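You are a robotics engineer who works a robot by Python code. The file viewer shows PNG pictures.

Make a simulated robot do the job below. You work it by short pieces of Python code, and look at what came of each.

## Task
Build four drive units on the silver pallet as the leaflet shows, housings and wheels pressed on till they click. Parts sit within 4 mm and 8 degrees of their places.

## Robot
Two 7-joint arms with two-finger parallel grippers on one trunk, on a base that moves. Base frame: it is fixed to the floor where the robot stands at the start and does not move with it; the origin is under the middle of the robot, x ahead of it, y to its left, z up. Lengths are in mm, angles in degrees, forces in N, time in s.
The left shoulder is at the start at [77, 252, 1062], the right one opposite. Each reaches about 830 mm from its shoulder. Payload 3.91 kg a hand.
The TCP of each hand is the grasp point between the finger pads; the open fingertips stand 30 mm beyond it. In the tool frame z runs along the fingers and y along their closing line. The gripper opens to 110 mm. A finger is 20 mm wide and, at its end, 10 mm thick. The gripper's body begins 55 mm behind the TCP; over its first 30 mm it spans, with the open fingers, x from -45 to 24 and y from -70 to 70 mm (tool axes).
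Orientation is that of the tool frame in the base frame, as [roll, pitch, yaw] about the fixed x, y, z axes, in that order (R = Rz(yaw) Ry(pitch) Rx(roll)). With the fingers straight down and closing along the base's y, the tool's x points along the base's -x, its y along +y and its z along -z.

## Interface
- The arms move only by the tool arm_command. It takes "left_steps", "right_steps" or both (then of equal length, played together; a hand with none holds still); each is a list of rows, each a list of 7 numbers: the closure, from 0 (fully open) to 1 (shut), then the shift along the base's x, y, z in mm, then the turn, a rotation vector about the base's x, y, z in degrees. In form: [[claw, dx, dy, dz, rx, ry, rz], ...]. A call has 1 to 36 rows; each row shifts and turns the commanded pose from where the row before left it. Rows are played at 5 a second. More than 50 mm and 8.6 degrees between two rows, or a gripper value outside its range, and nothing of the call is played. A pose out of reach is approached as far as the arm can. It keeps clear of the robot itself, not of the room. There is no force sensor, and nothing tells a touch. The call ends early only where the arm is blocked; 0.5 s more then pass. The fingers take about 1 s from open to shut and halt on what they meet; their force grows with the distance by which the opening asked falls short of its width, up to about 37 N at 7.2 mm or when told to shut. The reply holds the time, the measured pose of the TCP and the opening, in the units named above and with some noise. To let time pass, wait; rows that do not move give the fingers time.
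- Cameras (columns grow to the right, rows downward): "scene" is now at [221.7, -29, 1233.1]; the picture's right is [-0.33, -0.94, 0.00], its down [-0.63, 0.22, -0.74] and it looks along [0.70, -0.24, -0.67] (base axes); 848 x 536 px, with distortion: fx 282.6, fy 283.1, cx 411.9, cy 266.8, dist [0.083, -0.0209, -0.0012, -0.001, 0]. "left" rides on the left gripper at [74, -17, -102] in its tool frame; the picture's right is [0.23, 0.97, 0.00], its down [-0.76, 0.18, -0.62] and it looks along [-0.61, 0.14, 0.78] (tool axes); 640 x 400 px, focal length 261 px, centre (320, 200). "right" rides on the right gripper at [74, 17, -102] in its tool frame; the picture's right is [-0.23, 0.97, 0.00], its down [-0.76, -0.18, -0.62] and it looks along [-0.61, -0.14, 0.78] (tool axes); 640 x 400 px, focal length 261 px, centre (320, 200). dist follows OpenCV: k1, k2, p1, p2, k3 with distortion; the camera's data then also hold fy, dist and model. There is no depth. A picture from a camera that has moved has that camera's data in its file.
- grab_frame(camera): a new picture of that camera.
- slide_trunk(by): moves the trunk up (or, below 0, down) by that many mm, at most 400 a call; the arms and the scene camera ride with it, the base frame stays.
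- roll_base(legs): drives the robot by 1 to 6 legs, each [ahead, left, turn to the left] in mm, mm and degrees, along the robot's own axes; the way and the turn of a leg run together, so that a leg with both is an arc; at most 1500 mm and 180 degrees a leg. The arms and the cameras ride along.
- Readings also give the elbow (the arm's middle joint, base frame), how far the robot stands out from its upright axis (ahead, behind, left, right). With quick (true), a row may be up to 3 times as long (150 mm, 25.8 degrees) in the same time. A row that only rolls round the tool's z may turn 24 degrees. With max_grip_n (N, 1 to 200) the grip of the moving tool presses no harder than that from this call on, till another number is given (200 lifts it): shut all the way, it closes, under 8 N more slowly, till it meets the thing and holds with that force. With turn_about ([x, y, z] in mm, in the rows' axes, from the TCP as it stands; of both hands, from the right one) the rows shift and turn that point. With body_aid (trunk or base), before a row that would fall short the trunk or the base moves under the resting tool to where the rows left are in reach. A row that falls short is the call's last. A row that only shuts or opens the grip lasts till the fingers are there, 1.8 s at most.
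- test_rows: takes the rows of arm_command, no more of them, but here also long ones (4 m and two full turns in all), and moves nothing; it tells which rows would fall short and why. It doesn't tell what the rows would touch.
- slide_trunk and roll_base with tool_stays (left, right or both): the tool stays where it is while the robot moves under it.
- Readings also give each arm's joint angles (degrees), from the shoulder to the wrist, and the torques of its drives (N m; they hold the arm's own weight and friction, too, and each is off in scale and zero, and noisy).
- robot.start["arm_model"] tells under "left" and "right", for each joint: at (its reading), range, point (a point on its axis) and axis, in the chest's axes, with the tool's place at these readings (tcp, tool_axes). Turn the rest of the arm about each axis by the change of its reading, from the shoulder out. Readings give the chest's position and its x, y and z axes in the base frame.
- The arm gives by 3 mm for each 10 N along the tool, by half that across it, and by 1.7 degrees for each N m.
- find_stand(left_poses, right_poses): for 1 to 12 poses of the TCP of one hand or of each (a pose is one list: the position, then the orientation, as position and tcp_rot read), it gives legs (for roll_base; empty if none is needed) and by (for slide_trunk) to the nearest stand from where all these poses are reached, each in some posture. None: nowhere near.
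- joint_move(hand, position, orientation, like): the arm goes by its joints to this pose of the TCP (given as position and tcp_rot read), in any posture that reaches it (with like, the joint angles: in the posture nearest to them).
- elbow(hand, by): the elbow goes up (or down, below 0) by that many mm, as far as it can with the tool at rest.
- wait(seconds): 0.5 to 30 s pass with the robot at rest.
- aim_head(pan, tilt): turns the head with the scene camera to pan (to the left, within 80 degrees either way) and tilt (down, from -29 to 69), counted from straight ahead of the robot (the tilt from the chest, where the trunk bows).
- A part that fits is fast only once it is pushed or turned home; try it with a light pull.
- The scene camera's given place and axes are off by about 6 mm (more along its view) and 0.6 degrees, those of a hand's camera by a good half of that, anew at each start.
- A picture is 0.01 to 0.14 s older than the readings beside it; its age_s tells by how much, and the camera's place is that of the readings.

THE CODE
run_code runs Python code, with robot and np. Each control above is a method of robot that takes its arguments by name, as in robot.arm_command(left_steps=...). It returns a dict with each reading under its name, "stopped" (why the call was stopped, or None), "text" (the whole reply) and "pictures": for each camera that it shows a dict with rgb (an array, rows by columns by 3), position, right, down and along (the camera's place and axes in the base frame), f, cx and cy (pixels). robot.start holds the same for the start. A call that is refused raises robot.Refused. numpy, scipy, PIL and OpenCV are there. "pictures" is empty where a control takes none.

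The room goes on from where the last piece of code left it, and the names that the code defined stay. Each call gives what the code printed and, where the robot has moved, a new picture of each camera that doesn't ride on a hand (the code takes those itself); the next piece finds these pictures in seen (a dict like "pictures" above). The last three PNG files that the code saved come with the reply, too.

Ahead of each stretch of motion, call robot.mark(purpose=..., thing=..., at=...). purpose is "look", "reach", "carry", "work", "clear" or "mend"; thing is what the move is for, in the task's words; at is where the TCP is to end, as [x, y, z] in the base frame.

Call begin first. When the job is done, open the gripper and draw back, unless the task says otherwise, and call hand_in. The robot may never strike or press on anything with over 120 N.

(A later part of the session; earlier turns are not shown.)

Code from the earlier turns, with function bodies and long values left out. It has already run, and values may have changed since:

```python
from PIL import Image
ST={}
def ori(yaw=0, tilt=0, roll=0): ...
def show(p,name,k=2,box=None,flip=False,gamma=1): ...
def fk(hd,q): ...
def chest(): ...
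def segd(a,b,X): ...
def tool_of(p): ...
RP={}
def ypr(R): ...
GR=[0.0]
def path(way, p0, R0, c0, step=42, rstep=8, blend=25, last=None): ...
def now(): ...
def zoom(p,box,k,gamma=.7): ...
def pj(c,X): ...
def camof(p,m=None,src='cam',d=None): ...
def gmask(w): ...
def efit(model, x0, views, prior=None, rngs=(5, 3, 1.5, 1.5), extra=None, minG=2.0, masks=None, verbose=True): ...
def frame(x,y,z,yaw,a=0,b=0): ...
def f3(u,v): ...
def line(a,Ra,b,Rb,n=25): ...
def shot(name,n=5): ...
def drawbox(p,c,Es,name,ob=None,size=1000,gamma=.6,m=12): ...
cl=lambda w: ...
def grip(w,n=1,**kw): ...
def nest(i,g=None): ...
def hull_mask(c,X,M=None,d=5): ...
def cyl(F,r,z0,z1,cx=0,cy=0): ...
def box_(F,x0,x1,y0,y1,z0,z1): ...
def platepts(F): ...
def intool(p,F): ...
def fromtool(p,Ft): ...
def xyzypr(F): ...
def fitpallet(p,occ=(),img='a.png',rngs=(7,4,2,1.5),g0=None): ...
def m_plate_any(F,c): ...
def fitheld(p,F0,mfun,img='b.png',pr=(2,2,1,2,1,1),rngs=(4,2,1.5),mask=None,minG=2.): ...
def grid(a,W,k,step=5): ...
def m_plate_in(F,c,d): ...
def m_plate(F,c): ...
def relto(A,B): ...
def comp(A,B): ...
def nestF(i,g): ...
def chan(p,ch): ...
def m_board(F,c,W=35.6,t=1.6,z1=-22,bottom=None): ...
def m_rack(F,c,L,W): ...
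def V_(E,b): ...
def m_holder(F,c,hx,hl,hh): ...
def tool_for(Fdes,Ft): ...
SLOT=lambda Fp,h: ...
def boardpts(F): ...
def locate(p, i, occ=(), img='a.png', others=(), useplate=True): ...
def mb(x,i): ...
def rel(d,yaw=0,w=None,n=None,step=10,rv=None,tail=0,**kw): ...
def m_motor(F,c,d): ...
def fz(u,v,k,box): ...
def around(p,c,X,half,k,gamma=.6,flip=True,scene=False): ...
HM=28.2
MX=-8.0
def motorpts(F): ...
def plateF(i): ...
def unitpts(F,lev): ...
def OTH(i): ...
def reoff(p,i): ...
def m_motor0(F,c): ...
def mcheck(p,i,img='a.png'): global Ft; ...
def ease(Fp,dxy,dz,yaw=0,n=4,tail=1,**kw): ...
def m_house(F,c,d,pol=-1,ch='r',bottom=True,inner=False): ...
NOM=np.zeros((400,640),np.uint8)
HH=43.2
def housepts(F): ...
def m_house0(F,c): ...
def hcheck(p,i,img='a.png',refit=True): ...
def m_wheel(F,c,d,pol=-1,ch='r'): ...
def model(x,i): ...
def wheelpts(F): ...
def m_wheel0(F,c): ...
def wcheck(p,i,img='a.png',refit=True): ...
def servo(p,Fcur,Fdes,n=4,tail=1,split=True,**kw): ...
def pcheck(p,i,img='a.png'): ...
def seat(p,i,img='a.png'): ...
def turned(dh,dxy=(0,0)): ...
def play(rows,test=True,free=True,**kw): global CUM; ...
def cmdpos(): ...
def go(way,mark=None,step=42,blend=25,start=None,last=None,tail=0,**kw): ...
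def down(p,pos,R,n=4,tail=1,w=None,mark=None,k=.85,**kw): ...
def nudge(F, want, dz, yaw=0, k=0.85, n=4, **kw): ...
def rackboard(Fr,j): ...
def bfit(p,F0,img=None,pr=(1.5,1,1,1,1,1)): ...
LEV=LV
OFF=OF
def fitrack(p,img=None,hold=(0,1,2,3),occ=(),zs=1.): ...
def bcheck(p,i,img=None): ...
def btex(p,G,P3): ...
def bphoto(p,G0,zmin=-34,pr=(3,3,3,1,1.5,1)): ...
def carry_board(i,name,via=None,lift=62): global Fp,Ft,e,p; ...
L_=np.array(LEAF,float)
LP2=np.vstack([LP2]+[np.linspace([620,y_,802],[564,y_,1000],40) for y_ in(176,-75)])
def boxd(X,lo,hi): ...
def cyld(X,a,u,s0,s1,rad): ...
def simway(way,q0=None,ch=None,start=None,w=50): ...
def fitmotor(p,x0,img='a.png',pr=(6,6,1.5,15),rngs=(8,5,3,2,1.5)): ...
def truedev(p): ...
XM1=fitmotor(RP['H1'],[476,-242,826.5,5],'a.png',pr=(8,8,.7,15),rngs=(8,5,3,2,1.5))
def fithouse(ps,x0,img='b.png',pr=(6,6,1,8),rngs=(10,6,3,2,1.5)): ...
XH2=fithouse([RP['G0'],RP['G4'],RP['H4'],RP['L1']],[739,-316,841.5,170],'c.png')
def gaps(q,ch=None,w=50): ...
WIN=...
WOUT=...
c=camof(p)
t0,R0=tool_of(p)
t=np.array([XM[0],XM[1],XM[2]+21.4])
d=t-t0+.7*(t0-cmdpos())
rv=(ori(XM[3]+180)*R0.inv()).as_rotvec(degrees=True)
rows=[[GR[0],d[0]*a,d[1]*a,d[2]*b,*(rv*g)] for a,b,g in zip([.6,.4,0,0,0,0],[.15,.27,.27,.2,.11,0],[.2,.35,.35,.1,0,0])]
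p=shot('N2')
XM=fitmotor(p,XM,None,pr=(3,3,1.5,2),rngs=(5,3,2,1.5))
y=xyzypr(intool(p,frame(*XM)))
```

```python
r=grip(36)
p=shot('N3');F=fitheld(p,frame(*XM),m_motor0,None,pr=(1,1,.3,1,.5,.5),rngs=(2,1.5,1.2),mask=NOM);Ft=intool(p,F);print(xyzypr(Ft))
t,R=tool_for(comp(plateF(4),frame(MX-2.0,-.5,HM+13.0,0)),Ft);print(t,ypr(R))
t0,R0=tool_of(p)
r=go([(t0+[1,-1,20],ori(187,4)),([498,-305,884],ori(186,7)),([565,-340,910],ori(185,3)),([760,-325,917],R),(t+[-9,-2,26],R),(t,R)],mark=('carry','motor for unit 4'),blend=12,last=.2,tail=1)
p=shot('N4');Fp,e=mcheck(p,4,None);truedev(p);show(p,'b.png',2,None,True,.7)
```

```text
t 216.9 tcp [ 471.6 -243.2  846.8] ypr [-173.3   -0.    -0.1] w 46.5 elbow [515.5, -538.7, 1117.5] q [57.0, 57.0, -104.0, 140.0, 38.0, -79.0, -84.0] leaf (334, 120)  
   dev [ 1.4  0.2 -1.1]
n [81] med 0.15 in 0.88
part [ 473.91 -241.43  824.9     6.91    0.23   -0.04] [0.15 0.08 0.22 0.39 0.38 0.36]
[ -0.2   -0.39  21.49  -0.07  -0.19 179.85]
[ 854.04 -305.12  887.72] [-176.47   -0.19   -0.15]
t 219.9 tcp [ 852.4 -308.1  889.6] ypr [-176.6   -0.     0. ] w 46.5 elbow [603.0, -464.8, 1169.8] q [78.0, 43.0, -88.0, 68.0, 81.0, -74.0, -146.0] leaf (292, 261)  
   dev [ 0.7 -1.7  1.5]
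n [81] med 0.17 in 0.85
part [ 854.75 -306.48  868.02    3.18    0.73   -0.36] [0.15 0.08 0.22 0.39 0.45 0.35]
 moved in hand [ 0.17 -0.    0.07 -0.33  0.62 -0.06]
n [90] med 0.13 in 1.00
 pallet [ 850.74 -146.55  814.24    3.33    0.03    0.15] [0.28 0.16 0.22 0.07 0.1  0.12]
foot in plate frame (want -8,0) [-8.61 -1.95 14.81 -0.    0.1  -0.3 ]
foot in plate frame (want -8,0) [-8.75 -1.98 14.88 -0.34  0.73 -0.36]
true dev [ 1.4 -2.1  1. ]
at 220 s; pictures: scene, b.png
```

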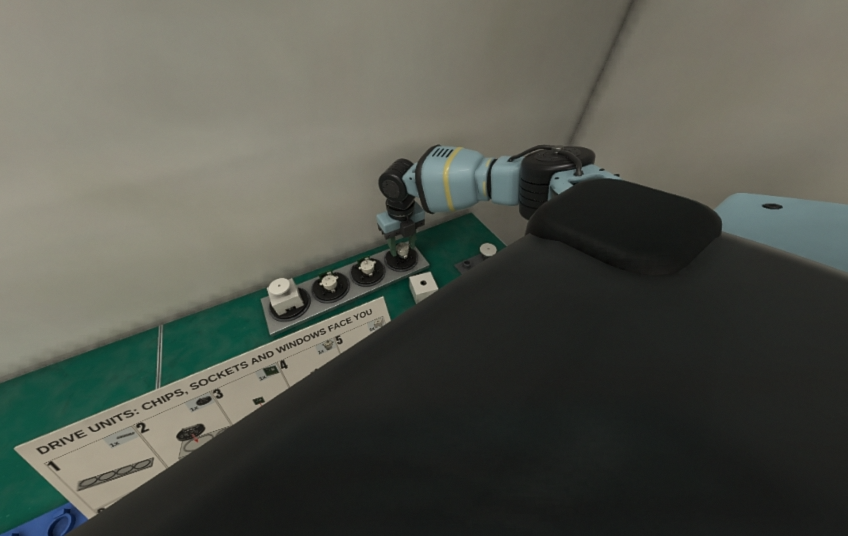

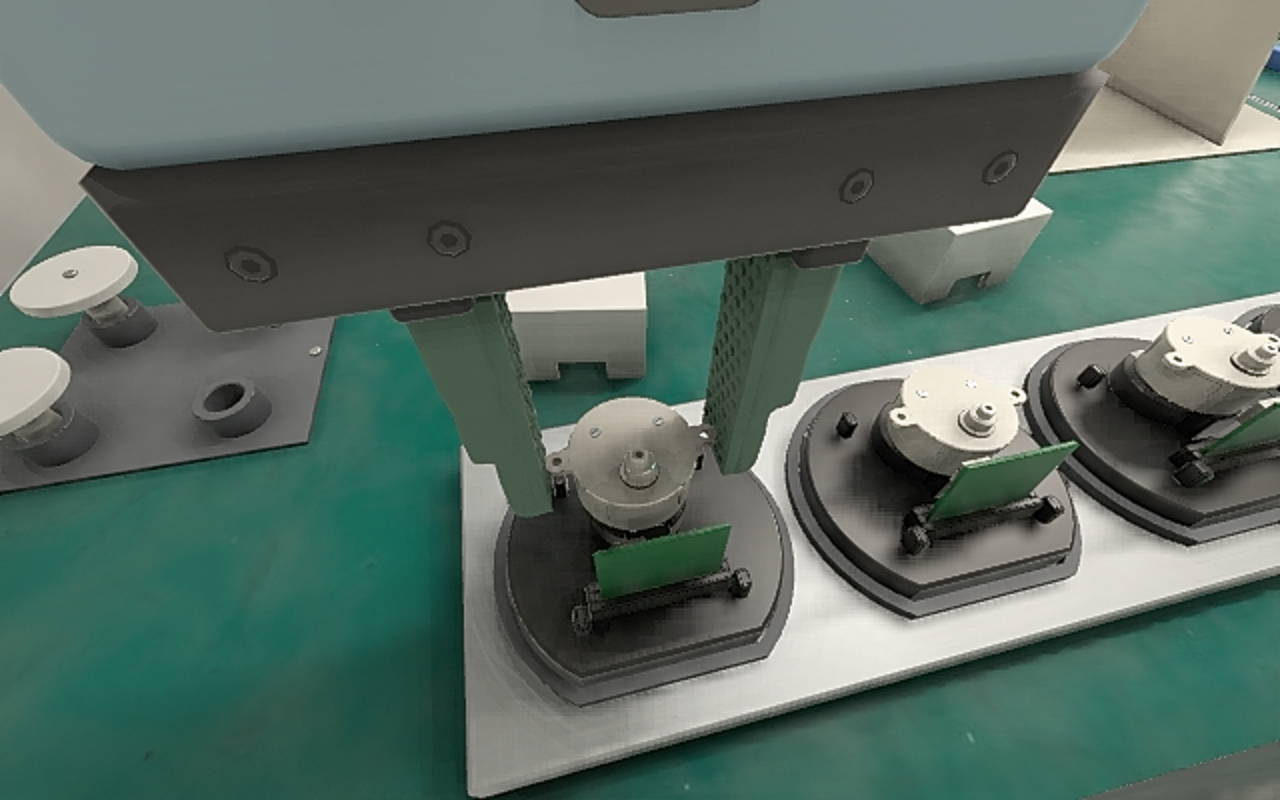

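```python
Fm=fromtool(p,Ft);Fp2=locate(p,4,[motorpts(Fm)]+OTH(4),img='a.png',others=OTH(4));print(xyzypr(relto(Fp2,comp(Fm,frame(0,0,-HM,0)))),xyzypr(relto(nestF(4,locate.g),Fp2)))
```

```text
n [91] med 0.13 in 1.00
 pallet [ 850.74 -146.56  814.23    3.34    0.03    0.16] [0.28 0.16 0.22 0.07 0.1  0.12]
n [25] med 0.20 in 1.00
 plate [ 862.79 -303.84  824.97    3.52] moved [-0.24  0.33  0.04 -0.  ] [0.26 0.1  0.14 1.  ]
[-8.41 -2.29 14.78 -0.    0.1  -0.3 ] [-0.08  0.8  10.74  0.18  0.    0.  ]
at 220 s; pictures: a.png
```

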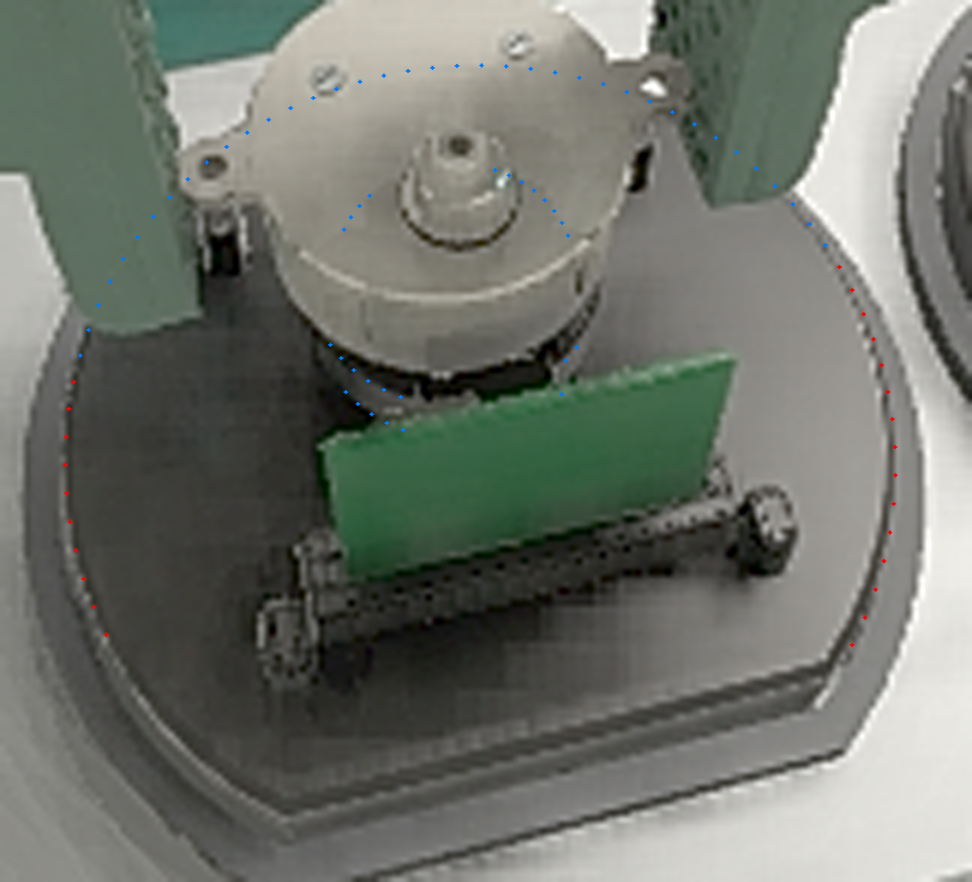

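```python
OFF[4]=frame(0.05,.6,10.7,.15)
r=ease(Fp,[.8,1.1],-2.7,n=3)
p=shot('N5');Fp,e=mcheck(p,4,None);truedev(p);print(ST['right_joint torques'])
```

```text
t 220.8 tcp [ 854.2 -307.   885.8] ypr [-176.6   -0.     0. ] w 46.5 elbow [604.4, -462.7, 1166.3] q [78.0, 43.0, -88.0, 68.0, 81.0, -74.0, -146.0] leaf (291, 260)  
   dev [ 0.7 -1.3  0.2]
n [84] med 0.19 in 0.86
part [ 855.4  -304.95  863.96    3.07    0.82   -0.33] [0.15 0.08 0.22 0.4  0.47 0.36]
 moved in hand [ 0.13 -0.02  0.04 -0.43  0.52 -0.1 ]
n [86] med 0.09 in 1.00
 pallet [ 851.36 -146.03  813.31    3.34    0.01    0.08] [0.27 0.15 0.2  0.07 0.09 0.12]
foot in plate frame (want -8,0) [-8.53 -1.04 11.71  0.    0.29 -0.22]
foot in plate frame (want -8,0) [-8.66 -1.11 11.76 -0.43  0.82 -0.33]
true dev [ 0.8 -2.2  0.6]
[19.09, 2.7, 7.26, 0.49, -0.04, 0.19, 0.14]
at 221 s; pictures: scene
```

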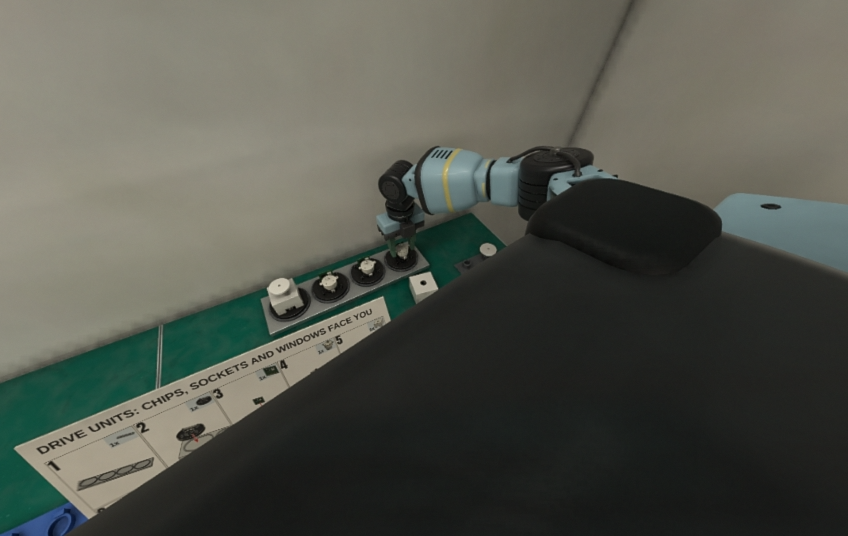

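```python
r=ease(Fp,[.6,1.0],-4.5,n=4,free=False)
p=shot('N6');Fp,e=mcheck(p,4,None);truedev(p);print(ST['right_joint torques'])
if e[2]<8.5:
    r=rel([0,0,1.3-e[2]],n=3,tail=1,free=False)
    p=shot('N7');Fp,e=mcheck(p,4,None);truedev(p);print(ST['right_joint torques'])
show(p,'b.png',6,(240,70,410,230),True,.55)
```

```text
t 222.4 tcp [ 854.  -306.2  880.7] ypr [-176.6   -0.1   -0.1] w 46.5 elbow [603.7, -460.9, 1162.9] q [77.0, 43.0, -88.0, 67.0, 80.0, -73.0, -146.0] leaf (289, 258)  
   dev [-1.8 -2.4 -0.8]
n [81] med 0.23 in 0.86
part [ 853.27 -304.82  858.4     3.43    0.53    0.03] [0.16 0.08 0.22 0.37 0.54 0.35]
 moved in hand [ 0.    0.03 -0.04 -0.11  0.35  0.05]
n [93] med 0.14 in 0.98
 pallet [ 848.9  -147.37  813.98    3.49   -0.2     0.09] [0.27 0.17 0.26 0.08 0.1  0.13]
foot in plate frame (want -8,0) [-8.31  0.47  5.56 -0.09  0.18 -0.02]
foot in plate frame (want -8,0) [-8.48  0.52  5.52 -0.2   0.53  0.03]
true dev [ 0.7 -1.9 -1.1]
[18.89, 2.4, 7.64, 0.82, 0.16, 0.33, 0.03]
t 223.3 tcp [ 855.1 -305.7  876.3] ypr [-176.6    0.1   -0.1] w 46.5 elbow [603.0, -462.0, 1164.3] q [77.0, 42.0, -88.0, 66.0, 81.0, -73.0, -147.0] leaf (287, 257)  
   dev [-0.2 -2.3 -0.1]
n [79] med 0.27 in 0.84
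part [ 854.87 -304.79  854.89    3.47    0.68   -0.07] [0.16 0.08 0.23 0.38 0.52 0.36]
 moved in hand [ 0.01 -0.01 -0.05 -0.08  0.4   0.05]
n [86] med 0.12 in 1.00
 pallet [ 849.96 -146.88  813.53    3.38   -0.03    0.11] [0.28 0.14 0.19 0.08 0.09 0.12]
foot in plate frame (want -8,0) [-7.56 -0.04  2.51  0.02  0.28 -0.12]
foot in plate frame (want -8,0) [-7.75 -0.02  2.46 -0.06  0.68 -0.07]
true dev [ 1.2 -2.3  0.1]
[19.64, 1.42, 7.85, 0.75, 0.08, 0.84, 0.11]
at 223 s; pictures: scene, b.png
```

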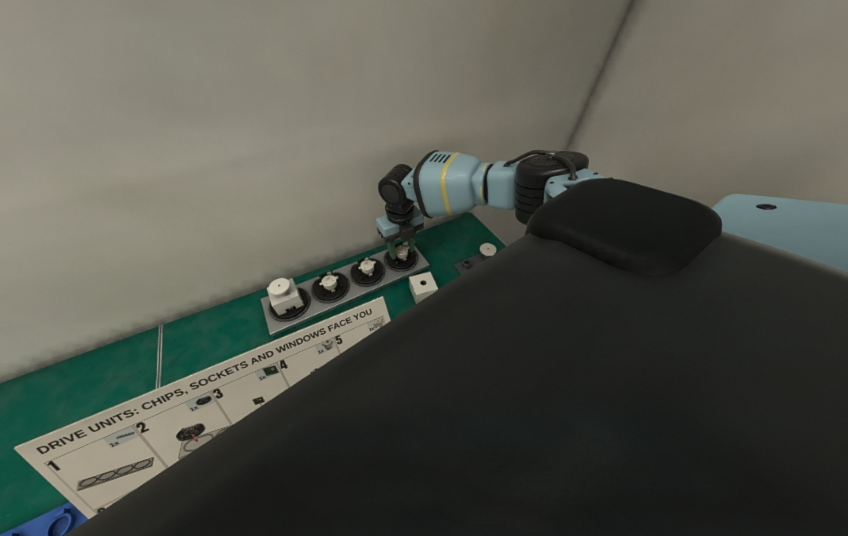

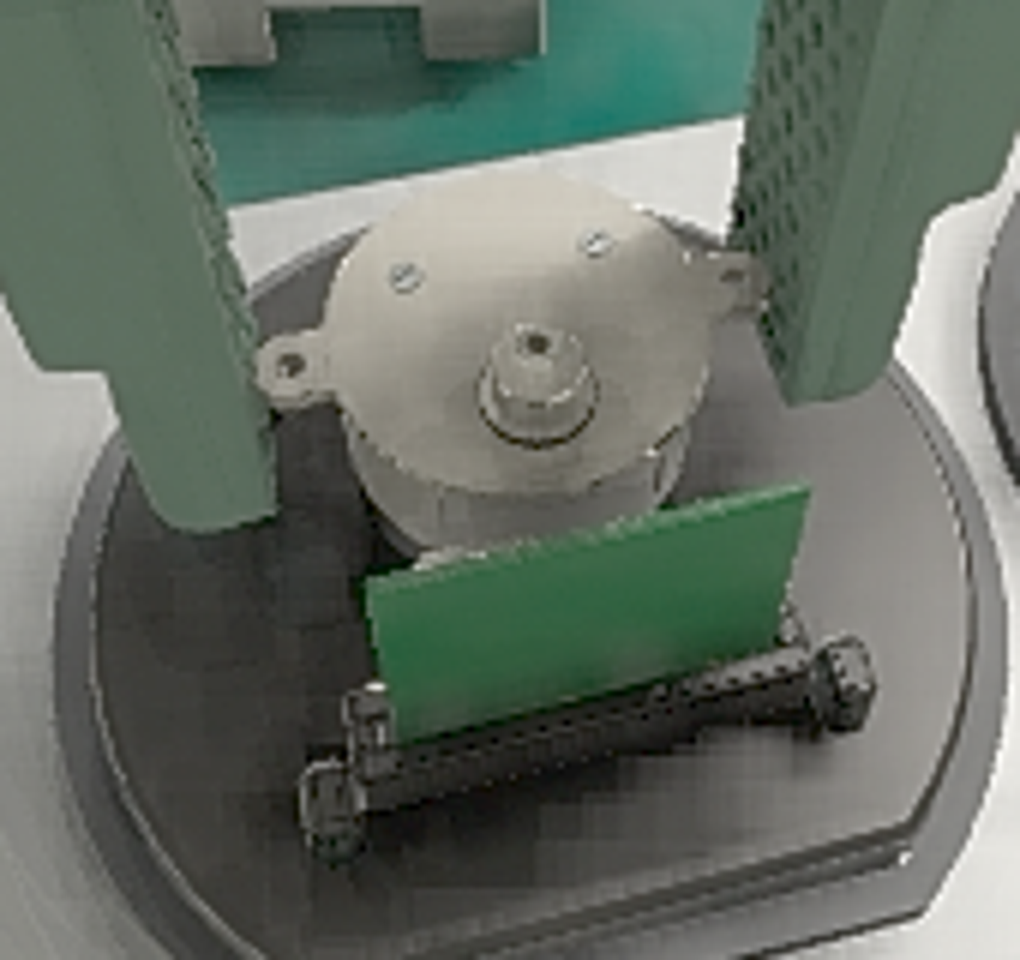

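```python
t0,R0=now();robot.mark(purpose='clear',thing='motor for unit 4',at=[float(t0[0]),float(t0[1]),912.])
r=play([[GR[0],0,0,-.9,0,0,0],[cl(58),0,0,0,0,0,0]],test=False)
p=shot('N8');LEV[4]=2
def mseat(p,i):
    Fp=locate(p,i,OTH(i),img=None,others=OTH(i),useplate=False)
    F=fitheld(p,comp(Fp,frame(MX,0,HM+1.6,0)),m_motor0,None,pr=(1,1,1.5,3,1.5,1),rngs=(3,2,1.5,1.2),mask=NOM);e=xyzypr(relto(Fp,comp(F,frame(0,0,-HM,0))));print('motor',i,'foot in plate',e);return e
for n,i in(('L8',2),('M8',3),('N8',4)):e=mseat(RP[n],i)
if e[2]<3:
    r=go([([t0[0],t0[1],912],ori(183),cl(60)),([770,-312,908],ori(174),cl(72)),([XH2[0],XH2[1],882],ori(XH2[3]),cl(72))],mark=('reach','housing for unit 3'),blend=16,last=.2,tail=1)
    p=shot('O1');XH=fithouse([p],XH2,'a.png',pr=(4,4,1.5,3),rngs=(5,3,2,1.5));print(xyzypr(intool(p,frame(*XH))))
```

```text
t 224.1 tcp [ 854.8 -305.9  874.9] ypr [-176.6    0.1   -0.1] w 57.4 elbow [604.9, -455.1, 1164.0] q [77.0, 42.0, -88.0, 66.0, 81.0, -73.0, -147.0] leaf (285, 257)  
   dev [ 1.6  0.1 -0.5]
n [66] med 0.12 in 1.00
 pallet [ 850.33 -145.21  813.11    3.4    -0.02   -0.07] [0.16 0.14 0.11 0.04 0.06 0.12]
n [84] med 0.18 in 0.90
part [841.77 -93.52 853.53   3.37  -0.8   -0.43] [0.22 0.1  0.31 0.56 0.69 0.68]
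motor 2 foot in plate [-8.04 -0.8   1.52 -0.4  -0.8  -0.43]
n [68] med 0.09 in 1.00
 pallet [ 851.93 -146.34  814.6     3.4     0.01   -0.07] [0.15 0.13 0.09 0.04 0.05 0.12]
n [81] med 0.20 in 0.89
part [ 850.14 -199.58  855.17    2.9    -1.54   -0.31] [0.22 0.11 0.32 0.54 0.66 0.67]
motor 3 foot in plate [-7.89 -0.61  1.68 -0.39 -1.54 -0.31]
n [76] med 0.14 in 1.00
 pallet [ 851.25 -146.34  813.65    3.26    0.06    0.15] [0.3  0.14 0.19 0.09 0.1  0.12]
n [73] med 0.24 in 0.89
part [ 855.9  -304.49  853.9     2.89    1.17    0.12] [0.24 0.09 0.35 0.45 0.63 0.5 ]
motor 4 foot in plate [-7.93 -0.16  1.35 -0.52  1.17  0.12]
t 225.6 tcp [ 737.1 -315.5  881.7] ypr [172.   -0.3  -0.1] w 72.4 elbow [548.4, -536.1, 1175.8] q [74.0, 59.0, -90.0, 101.0, 73.0, -72.0, -116.0] leaf (338, 203)  
   dev [-1.9 -0.4  0. ]
n [93] med 0.12 in 0.99
housing [ 737.12 -312.12  842.02  171.99] [0.13 0.07 0.2  0.17]
[   0.25   -1.88   39.92  179.96    0.3  -179.93]
at 226 s; pictures: scene, a.png
```

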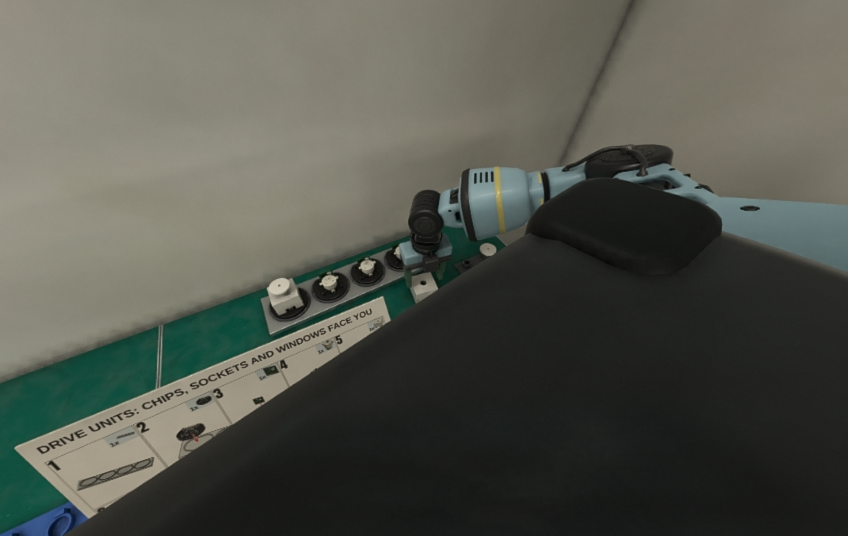

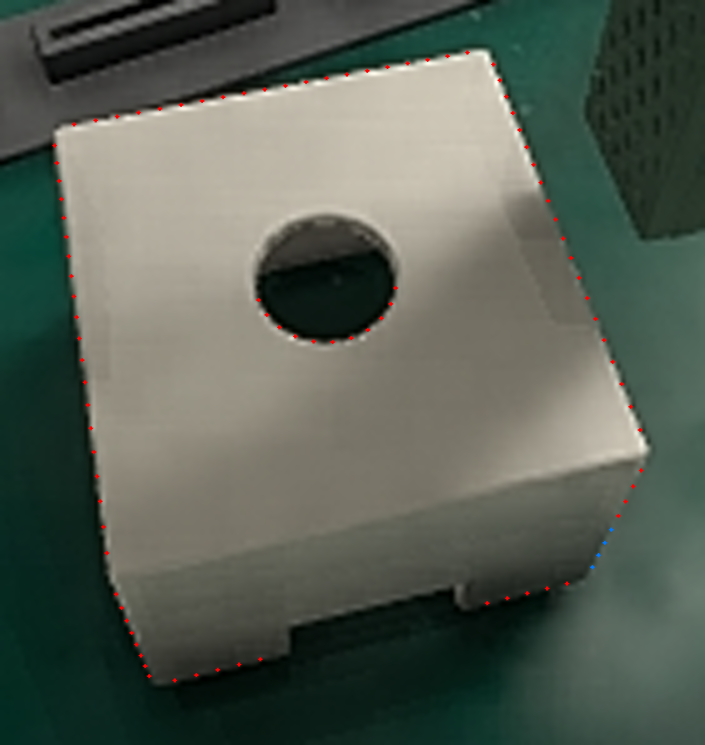

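```python
r=down(p,[XH[0],XH[1],XH[2]+5],ori(XH[3]),mark=('reach','housing for unit 3'),k=.6)
p=shot('O2');XH=fithouse([p],XH,None,pr=(3,3,1.5,2),rngs=(5,3,2,1.5));print(xyzypr(intool(p,frame(*XH))))
```

```text
t 226.8 tcp [ 738.6 -313.7  848. ] ypr [172.   -0.2  -0.1] w 72.4 elbow [553.1, -528.7, 1160.6] q [70.0, 56.0, -91.0, 96.0, 71.0, -68.0, -117.0] leaf (331, 205)  
   dev [0.9 0.4 0.6]
n [84] med 0.11 in 0.99
housing [ 738.01 -311.87  841.09  171.91] [0.13 0.06 0.16 0.17]
[  -1.19    0.55    6.79 -179.87    0.24  180.  ]
at 227 s; pictures: scene
```

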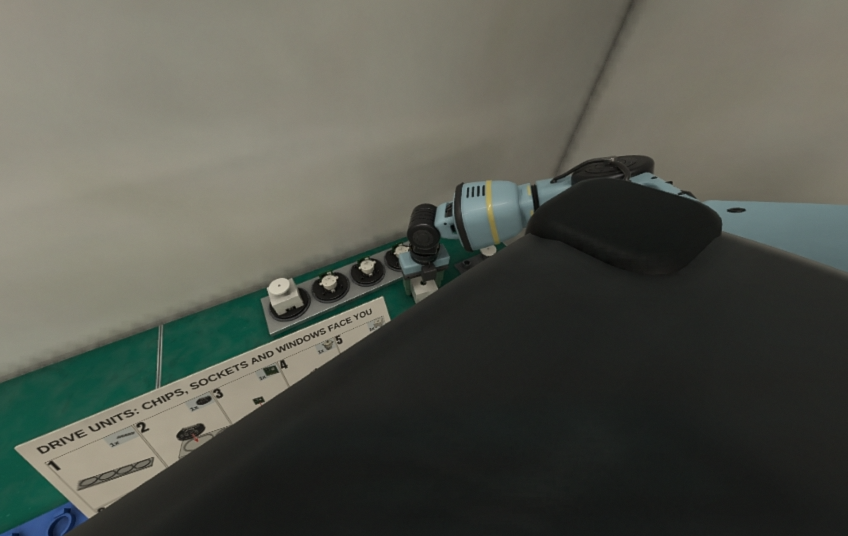

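```python
r=grip(48)
p=shot('O3');F=fitheld(p,frame(*XH),m_house0,None,pr=(1,1,.5,1,.3,.3),rngs=(2,1.5,1.2),mask=NOM);Ft=intool(p,F);print(xyzypr(Ft))
t,R=tool_for(comp(plateF(3),frame(0,0,HH+44,0)),Ft);print(t,ypr(R))
t0,R0=tool_of(p)
r=go([(t0+[0,0,30],ori(168)),([765,-290,925],ori(95)),(t+[-22,-22,14],ori(18)),(t,R)],mark=('carry','housing for unit 3'),blend=18,last=.2,tail=1)
p=shot('O4');Fp,e=hcheck(p,3);truedev(p)
```

```text
t 227.3 tcp [ 737.6 -315.7  849.2] ypr [172.    0.1  -0.2] w 58.8 elbow [548.5, -528.6, 1160.9] q [70.0, 56.0, -91.0, 96.0, 72.0, -68.0, -118.0] leaf (331, 208)  
   dev [ 0.9 -1.8  0.7]
n [114] med 0.22 in 0.89
part [ 738.04 -313.24  841.5   172.39   -0.04    0.15] [0.11 0.08 0.15 0.21 0.16 0.22]
[  -1.23   -0.34    6.42  179.64   -0.15 -179.63]
[ 856.87 -197.94  918.64] [ 2.94  0.15 -0.37]
t 232.4 tcp [ 856.4 -202.   918.4] ypr [ 2.7  0.1 -0.2] w 58.8 elbow [622.8, -398.2, 1152.7] q [76.0, 31.0, -78.0, 66.0, 72.0, -83.0, 43.0] leaf (243, 206)  
   dev [-0.1 -2.6 -0.1]
n [116] med 0.12 in 0.96
part [ 857.93 -200.96  912.13    3.03    0.04    0.26] [0.1  0.06 0.13 0.15 0.16 0.23]
 moved in hand [-0.14  0.17 -0.04 -0.2   0.07  0.04]
n [69] med 0.08 in 1.00
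 pallet [ 852.02 -146.82  814.15    3.26    0.04   -0.01] [0.26 0.21 0.11 0.05 0.06 0.13]
rim in plate frame [-0.7  -1.79 44.12  0.08 -0.04  0.22]
rim in plate frame [-0.9  -1.59 44.08 -0.11  0.04  0.26]
torque [20.49, 2.05, 7.01, 1.71, 0.01, 0.08, 0.11]
true dev [-0.7 -2.7 -0.5]
at 232 s; pictures: scene, a.png
```

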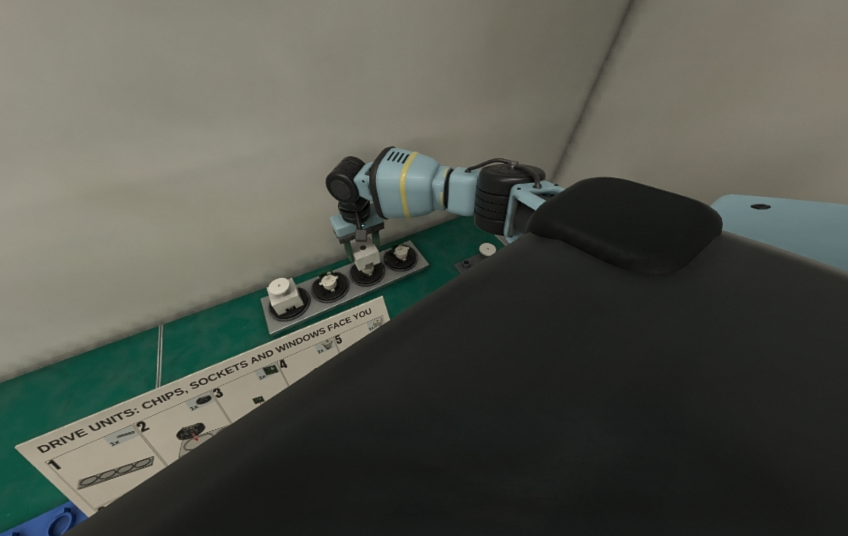

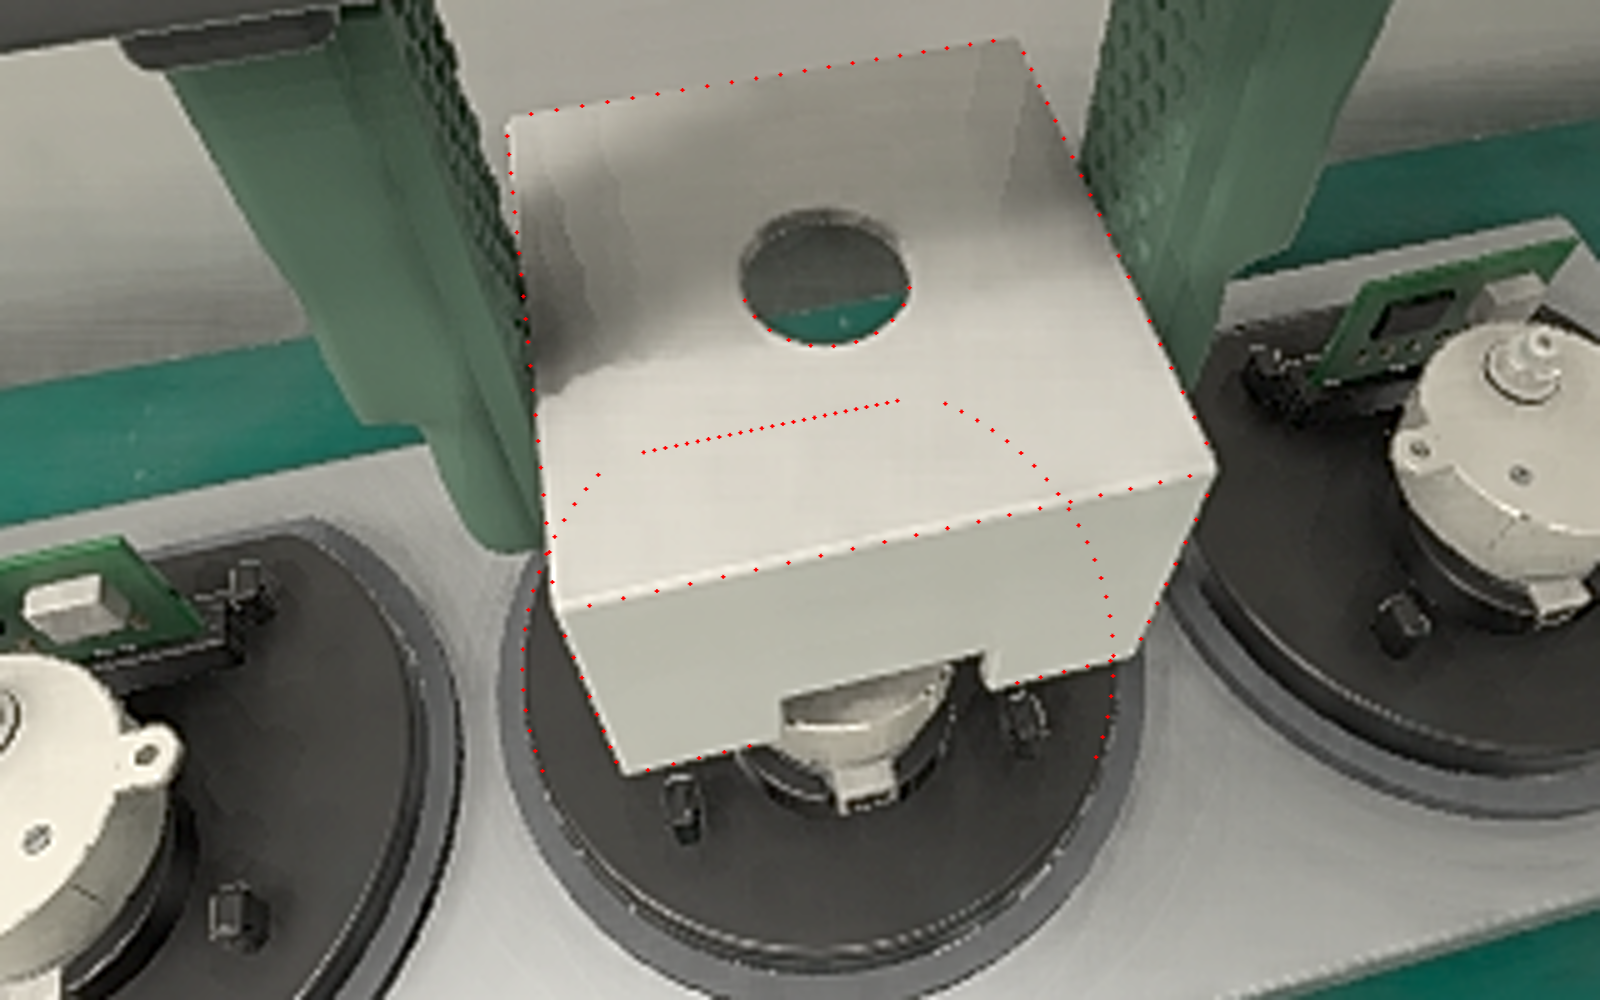

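```python
Ft=intool(p,fitheld(p,fromtool(p,Ft),m_house0,None,pr=(.5,.5,.5,.5,.7,.5),rngs=(2,1.5,1.2),mask=NOM))
r=ease(Fp,[.3,.5],-29.5,n=6)
p=shot('O5');Fp,e=hcheck(p,3);truedev(p)
Fh=fromtool(p,Ft);Fp2=locate(p,3,[housepts(Fh)]+OTH(3),img=None,others=OTH(3)+[housepts(Fh)]);print(xyzypr(relto(Fp2,comp(Fh,frame(0,0,-HH,0)))))
```

```text
n [116] med 0.12 in 0.96
part [ 857.93 -200.96  912.13    3.03    0.04    0.26] [0.1  0.06 0.13 0.15 0.16 0.23]
t 234.0 tcp [ 856.4 -199.2  889.6] ypr [ 2.9  0.1 -0.2] w 58.8 elbow [620.9, -390.3, 1141.6] q [74.0, 29.0, -78.0, 63.0, 71.0, -81.0, 42.0] leaf (231, 195)  
   dev [ 0.2 -0.6  1.4]
n [116] med 0.16 in 0.94
part [ 858.32 -198.71  884.24    3.      0.02    0.14] [0.1  0.06 0.14 0.16 0.17 0.24]
 moved in hand [-0.07 -0.01  0.1  -0.09 -0.11 -0.06]
n [68] med 0.07 in 0.99
 pallet [ 851.48 -147.07  813.65    3.36    0.04   -0.07] [0.19 0.16 0.1  0.04 0.05 0.12]
rim in plate frame [ 0.08  0.81 16.58 -0.16  0.12  0.2 ]
rim in plate frame [ 0.09  0.76 16.68 -0.25  0.02  0.14]
torque [20.52, 2.04, 6.78, 1.87, -0.01, 0.16, 0.13]
true dev [ 0.1 -0.4  1.4]
n [68] med 0.07 in 0.99
 pallet [ 851.48 -147.07  813.65    3.36    0.04   -0.07] [0.19 0.16 0.1  0.04 0.05 0.12]
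n [16] med 0.32 in 0.75
 plate [ 857.81 -199.56  824.37    3.25] moved [-0.44 -0.19  0.02 -0.  ] [0.18 0.18 0.15 1.  ]
[ 0.54  0.98 16.57 -0.16  0.12  0.2 ]
at 234 s; pictures: scene, a.png
```

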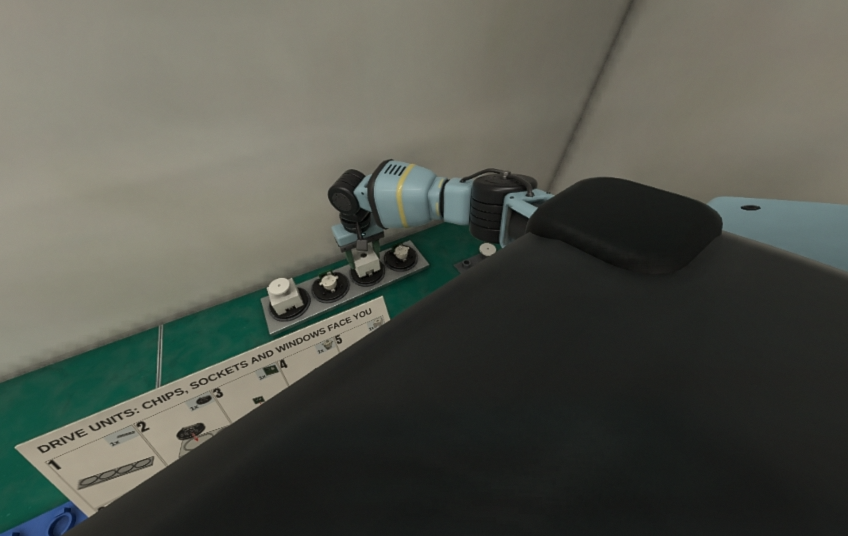

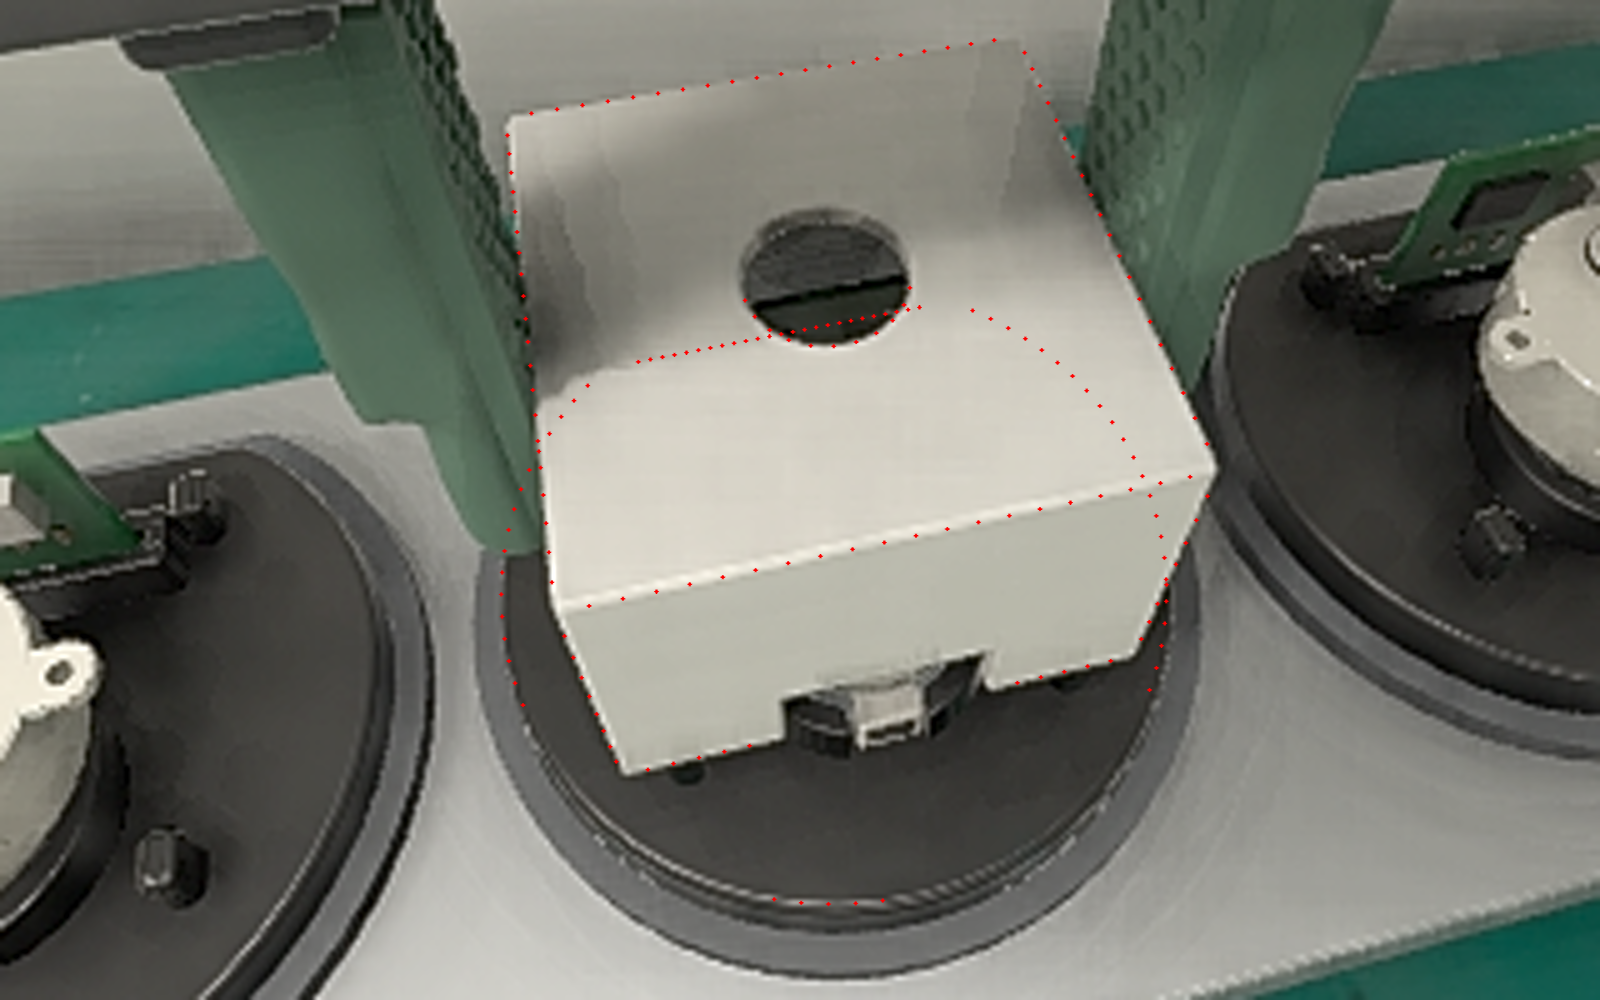

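```python
r=ease(Fp,[-.4,-.4],-14.2,n=6,free=False)
p=shot('O6');Fp,e=hcheck(p,3);truedev(p)
```

```text
t 235.7 tcp [ 855.6 -200.2  877.1] ypr [ 2.9  0.1 -0.3] w 58.8 elbow [621.7, -385.8, 1134.7] q [73.0, 29.0, -78.0, 61.0, 71.0, -79.0, 41.0] leaf (226, 191)  
   dev [0.7 0.1 1.6]
n [117] med 0.13 in 0.97
part [ 858.48 -198.47  870.34    3.07   -0.08   -0.13] [0.1  0.06 0.13 0.15 0.16 0.22]
 moved in hand [-0.07 -0.01  0.16 -0.15 -0.19 -0.21]
n [59] med 0.07 in 1.00
 pallet [ 852.48 -147.02  813.25    3.53    0.05   -0.06] [0.16 0.14 0.1  0.04 0.05 0.13]
rim in plate frame [-0.89  0.95  3.04 -0.2   0.12  0.08]
rim in plate frame [-0.82  0.79  3.19 -0.35 -0.08 -0.13]
torque [20.13, 1.46, 6.41, 2.0, 0.18, 0.26, 0.12]
true dev [-0.4  0.2  2.1]
at 236 s; pictures: scene, a.png
```

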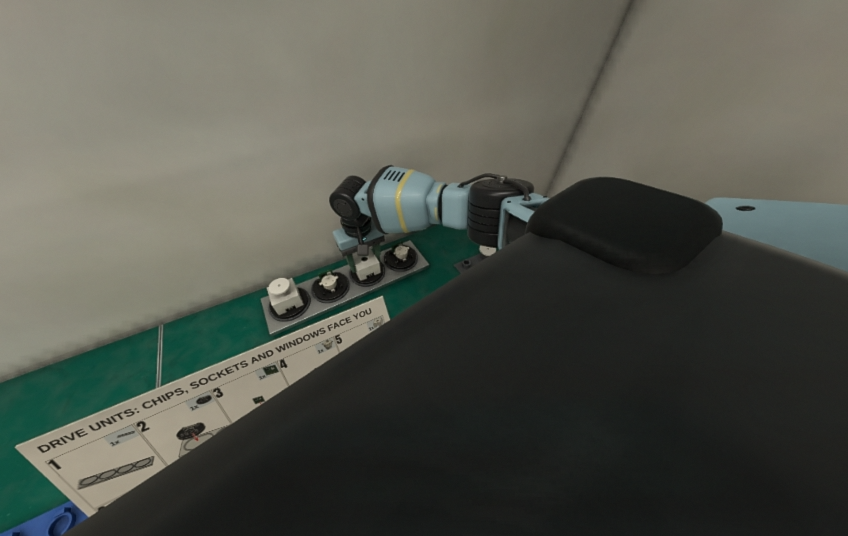

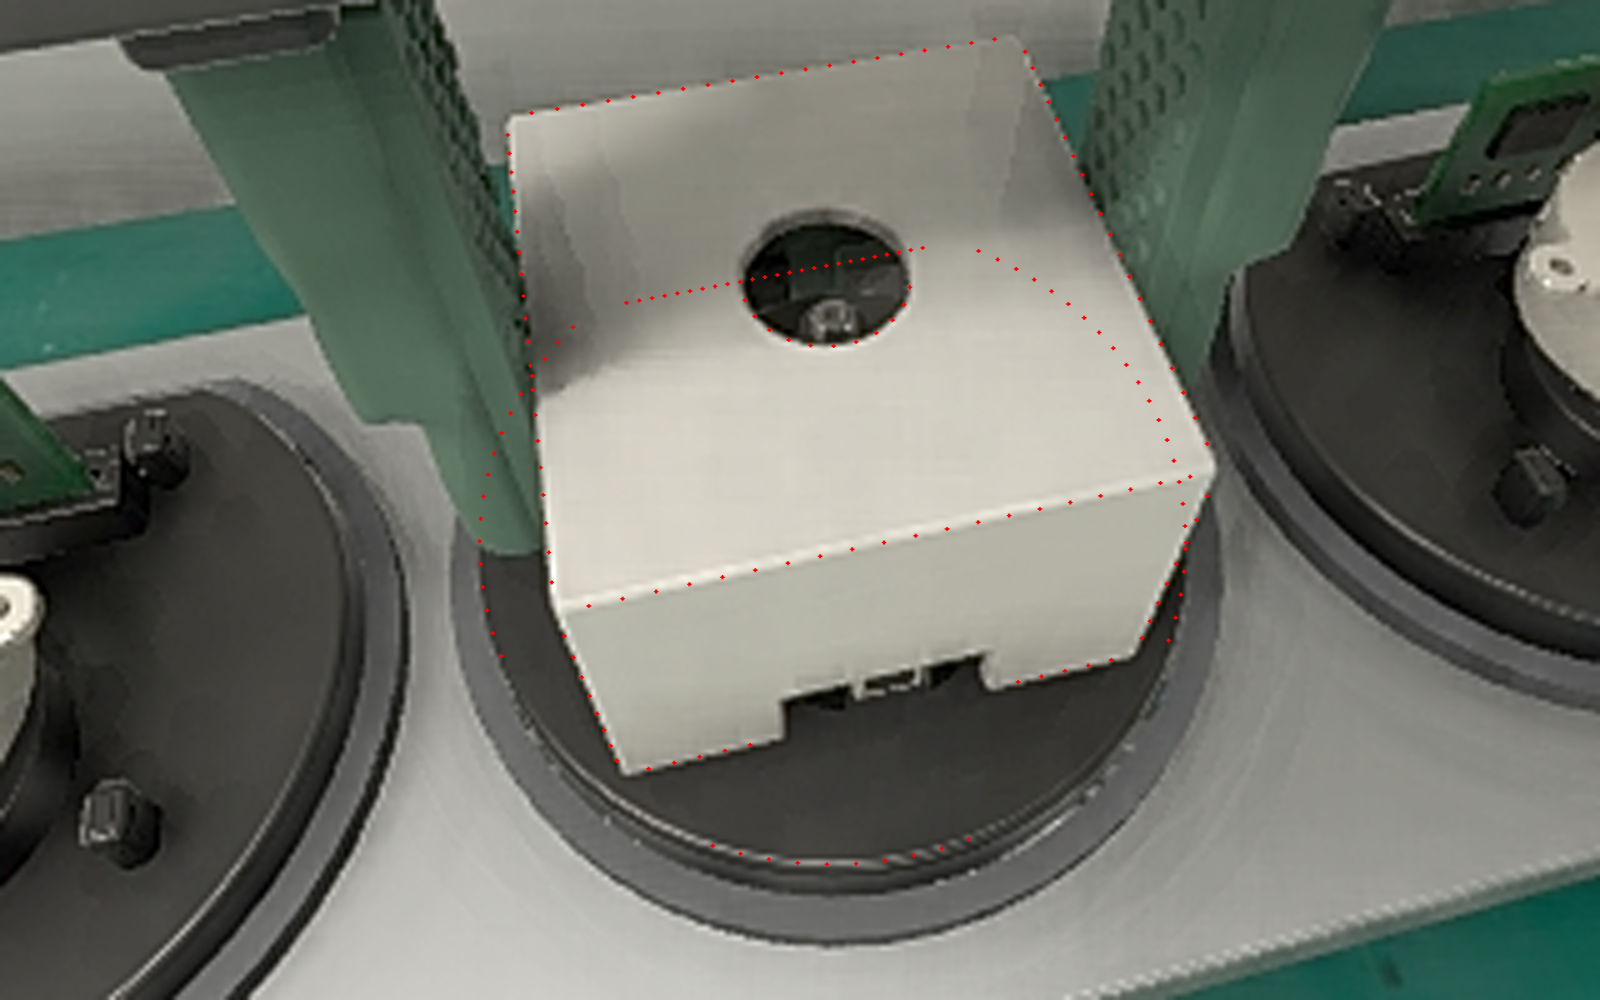

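```python
t0,R0=now();robot.mark(purpose='work',thing='housing of unit 3 (press till it clicks)',at=[float(t0[0]),float(t0[1]),float(t0[2]-1)])
r=rel([0,0,-15],n=5,tail=1,free=False)
p=shot('O7');Fp,e=hcheck(p,3,None);truedev(p)
```

```text
t 237.0 tcp [ 856.5 -199.5  876.1] ypr [ 2.9  0.1 -0.2] w 58.8 elbow [617.9, -381.3, 1133.5] q [72.0, 28.0, -78.0, 60.0, 71.0, -79.0, 40.0] leaf (222, 188)  
   dev [ 1.  -1.3 16.4]
n [117] med 0.13 in 0.97
part [ 858.76 -199.92  870.1     2.97   -0.13   -0.02] [0.1  0.06 0.13 0.15 0.16 0.22]
 moved in hand [-0.08 -0.03  0.16 -0.16 -0.18 -0.2 ]
n [52] med 0.06 in 0.98
 pallet [ 852.97 -148.07  814.23    3.41    0.02   -0.04] [0.16 0.17 0.11 0.05 0.06 0.12]
rim in plate frame [-0.96  0.66  1.81 -0.17  0.05  0.18]
rim in plate frame [-0.9   0.48  1.97 -0.33 -0.13 -0.02]
torque [5.2, -0.85, 0.25, 0.12, 0.12, 1.79, 0.19]
true dev [-0.6 -0.2 15.8]
at 237 s; pictures: scene
```

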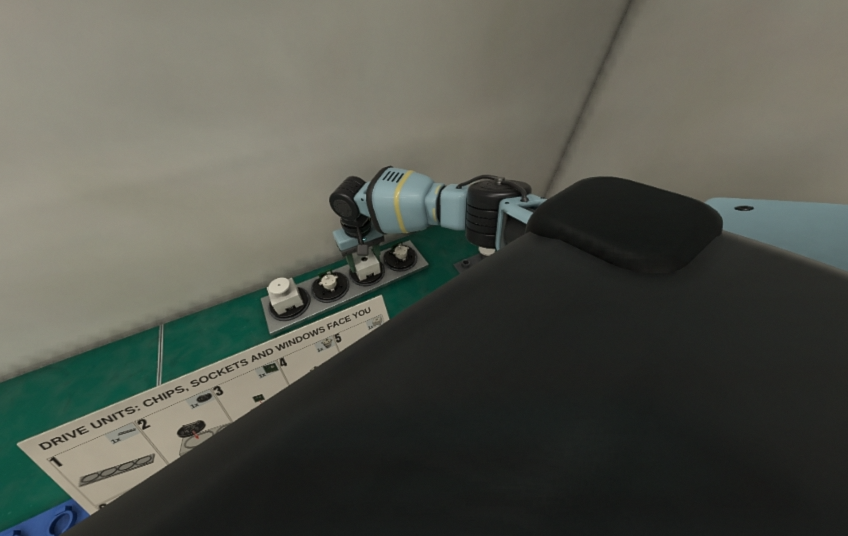

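```python
robot.mark(purpose='work',thing='housing of unit 3 (light pull check)',at=[float(t0[0]),float(t0[1]),float(t0[2]+2)])
r=rel([0,0,17.3],n=5,tail=1,free=False)
p=shot('O8');Fp,e=hcheck(p,3,None);truedev(p)
def plate_rel(p,i,img=None):
    Fh=fromtool(p,Ft);c=camof(p);M=hull_mask(c,housepts(Fh),gmask(p['w']),5)
    F0=comp(Fh,frame(0,0,-HH-2,0));F0=frame(*F0[0],xyzypr(F0)[3])
    def m(y,k): return c,m_plate_any(frame(*y),c)[0::2]
    y=efit(m,xyzypr(F0)[:4],[p],np.array([1,1,3,.01]),rngs=(3,2,1.5),masks=[M],minG=1.);print('plate below rim',xyzypr(relto(comp(Fh,frame(0,0,-HH,0)),frame(*y))),efit.sd)
for n in('O7','O8'):plate_rel(RP[n],3)
a=np.hstack([zoom(RP[n],(230,45,410,200),5,.5)[::-1,::-1] for n in('O7','O8')]);Image.fromarray(np.ascontiguousarray(a)).save('a.png')
```

```text
t 238.5 tcp [ 855.6 -200.1  876.8] ypr [ 2.9 -0.1 -0.4] w 58.8 elbow [621.5, -387.1, 1132.8] q [72.0, 28.0, -78.0, 61.0, 70.0, -80.0, 40.0] leaf (224, 191)  
   dev [ 0.8 -0.1 -0.3]
n [117] med 0.13 in 0.97
part [ 858.54 -198.71  870.71    2.95    0.14   -0.21] [0.1  0.06 0.13 0.15 0.16 0.22]
 moved in hand [-0.08 -0.01  0.17 -0.14 -0.19 -0.21]
n [64] med 0.08 in 1.00
 pallet [ 851.73 -146.54  813.71    3.34    0.02   -0.06] [0.16 0.14 0.09 0.04 0.05 0.13]
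rim in plate frame [-0.09  0.14  2.92 -0.13  0.33 -0.  ]
rim in plate frame [-0.03 -0.03  3.09 -0.27  0.14 -0.21]
torque [22.98, 0.65, 7.78, 1.69, 0.01, 0.76, 0.06]
true dev [ 0.5 -0.5 -0.3]
n [16] med 0.15 in 1.00
plate below rim [ 0.55 -0.49 -0.3   0.   -0.05 -0.18] [0.2  0.15 0.83 0.01]
n [16] med 0.19 in 1.00
plate below rim [ 0.55 -0.49 -0.18 -0.   -0.33  0.  ] [0.2  0.16 0.87 0.01]
at 238 s; pictures: scene, a.png
```

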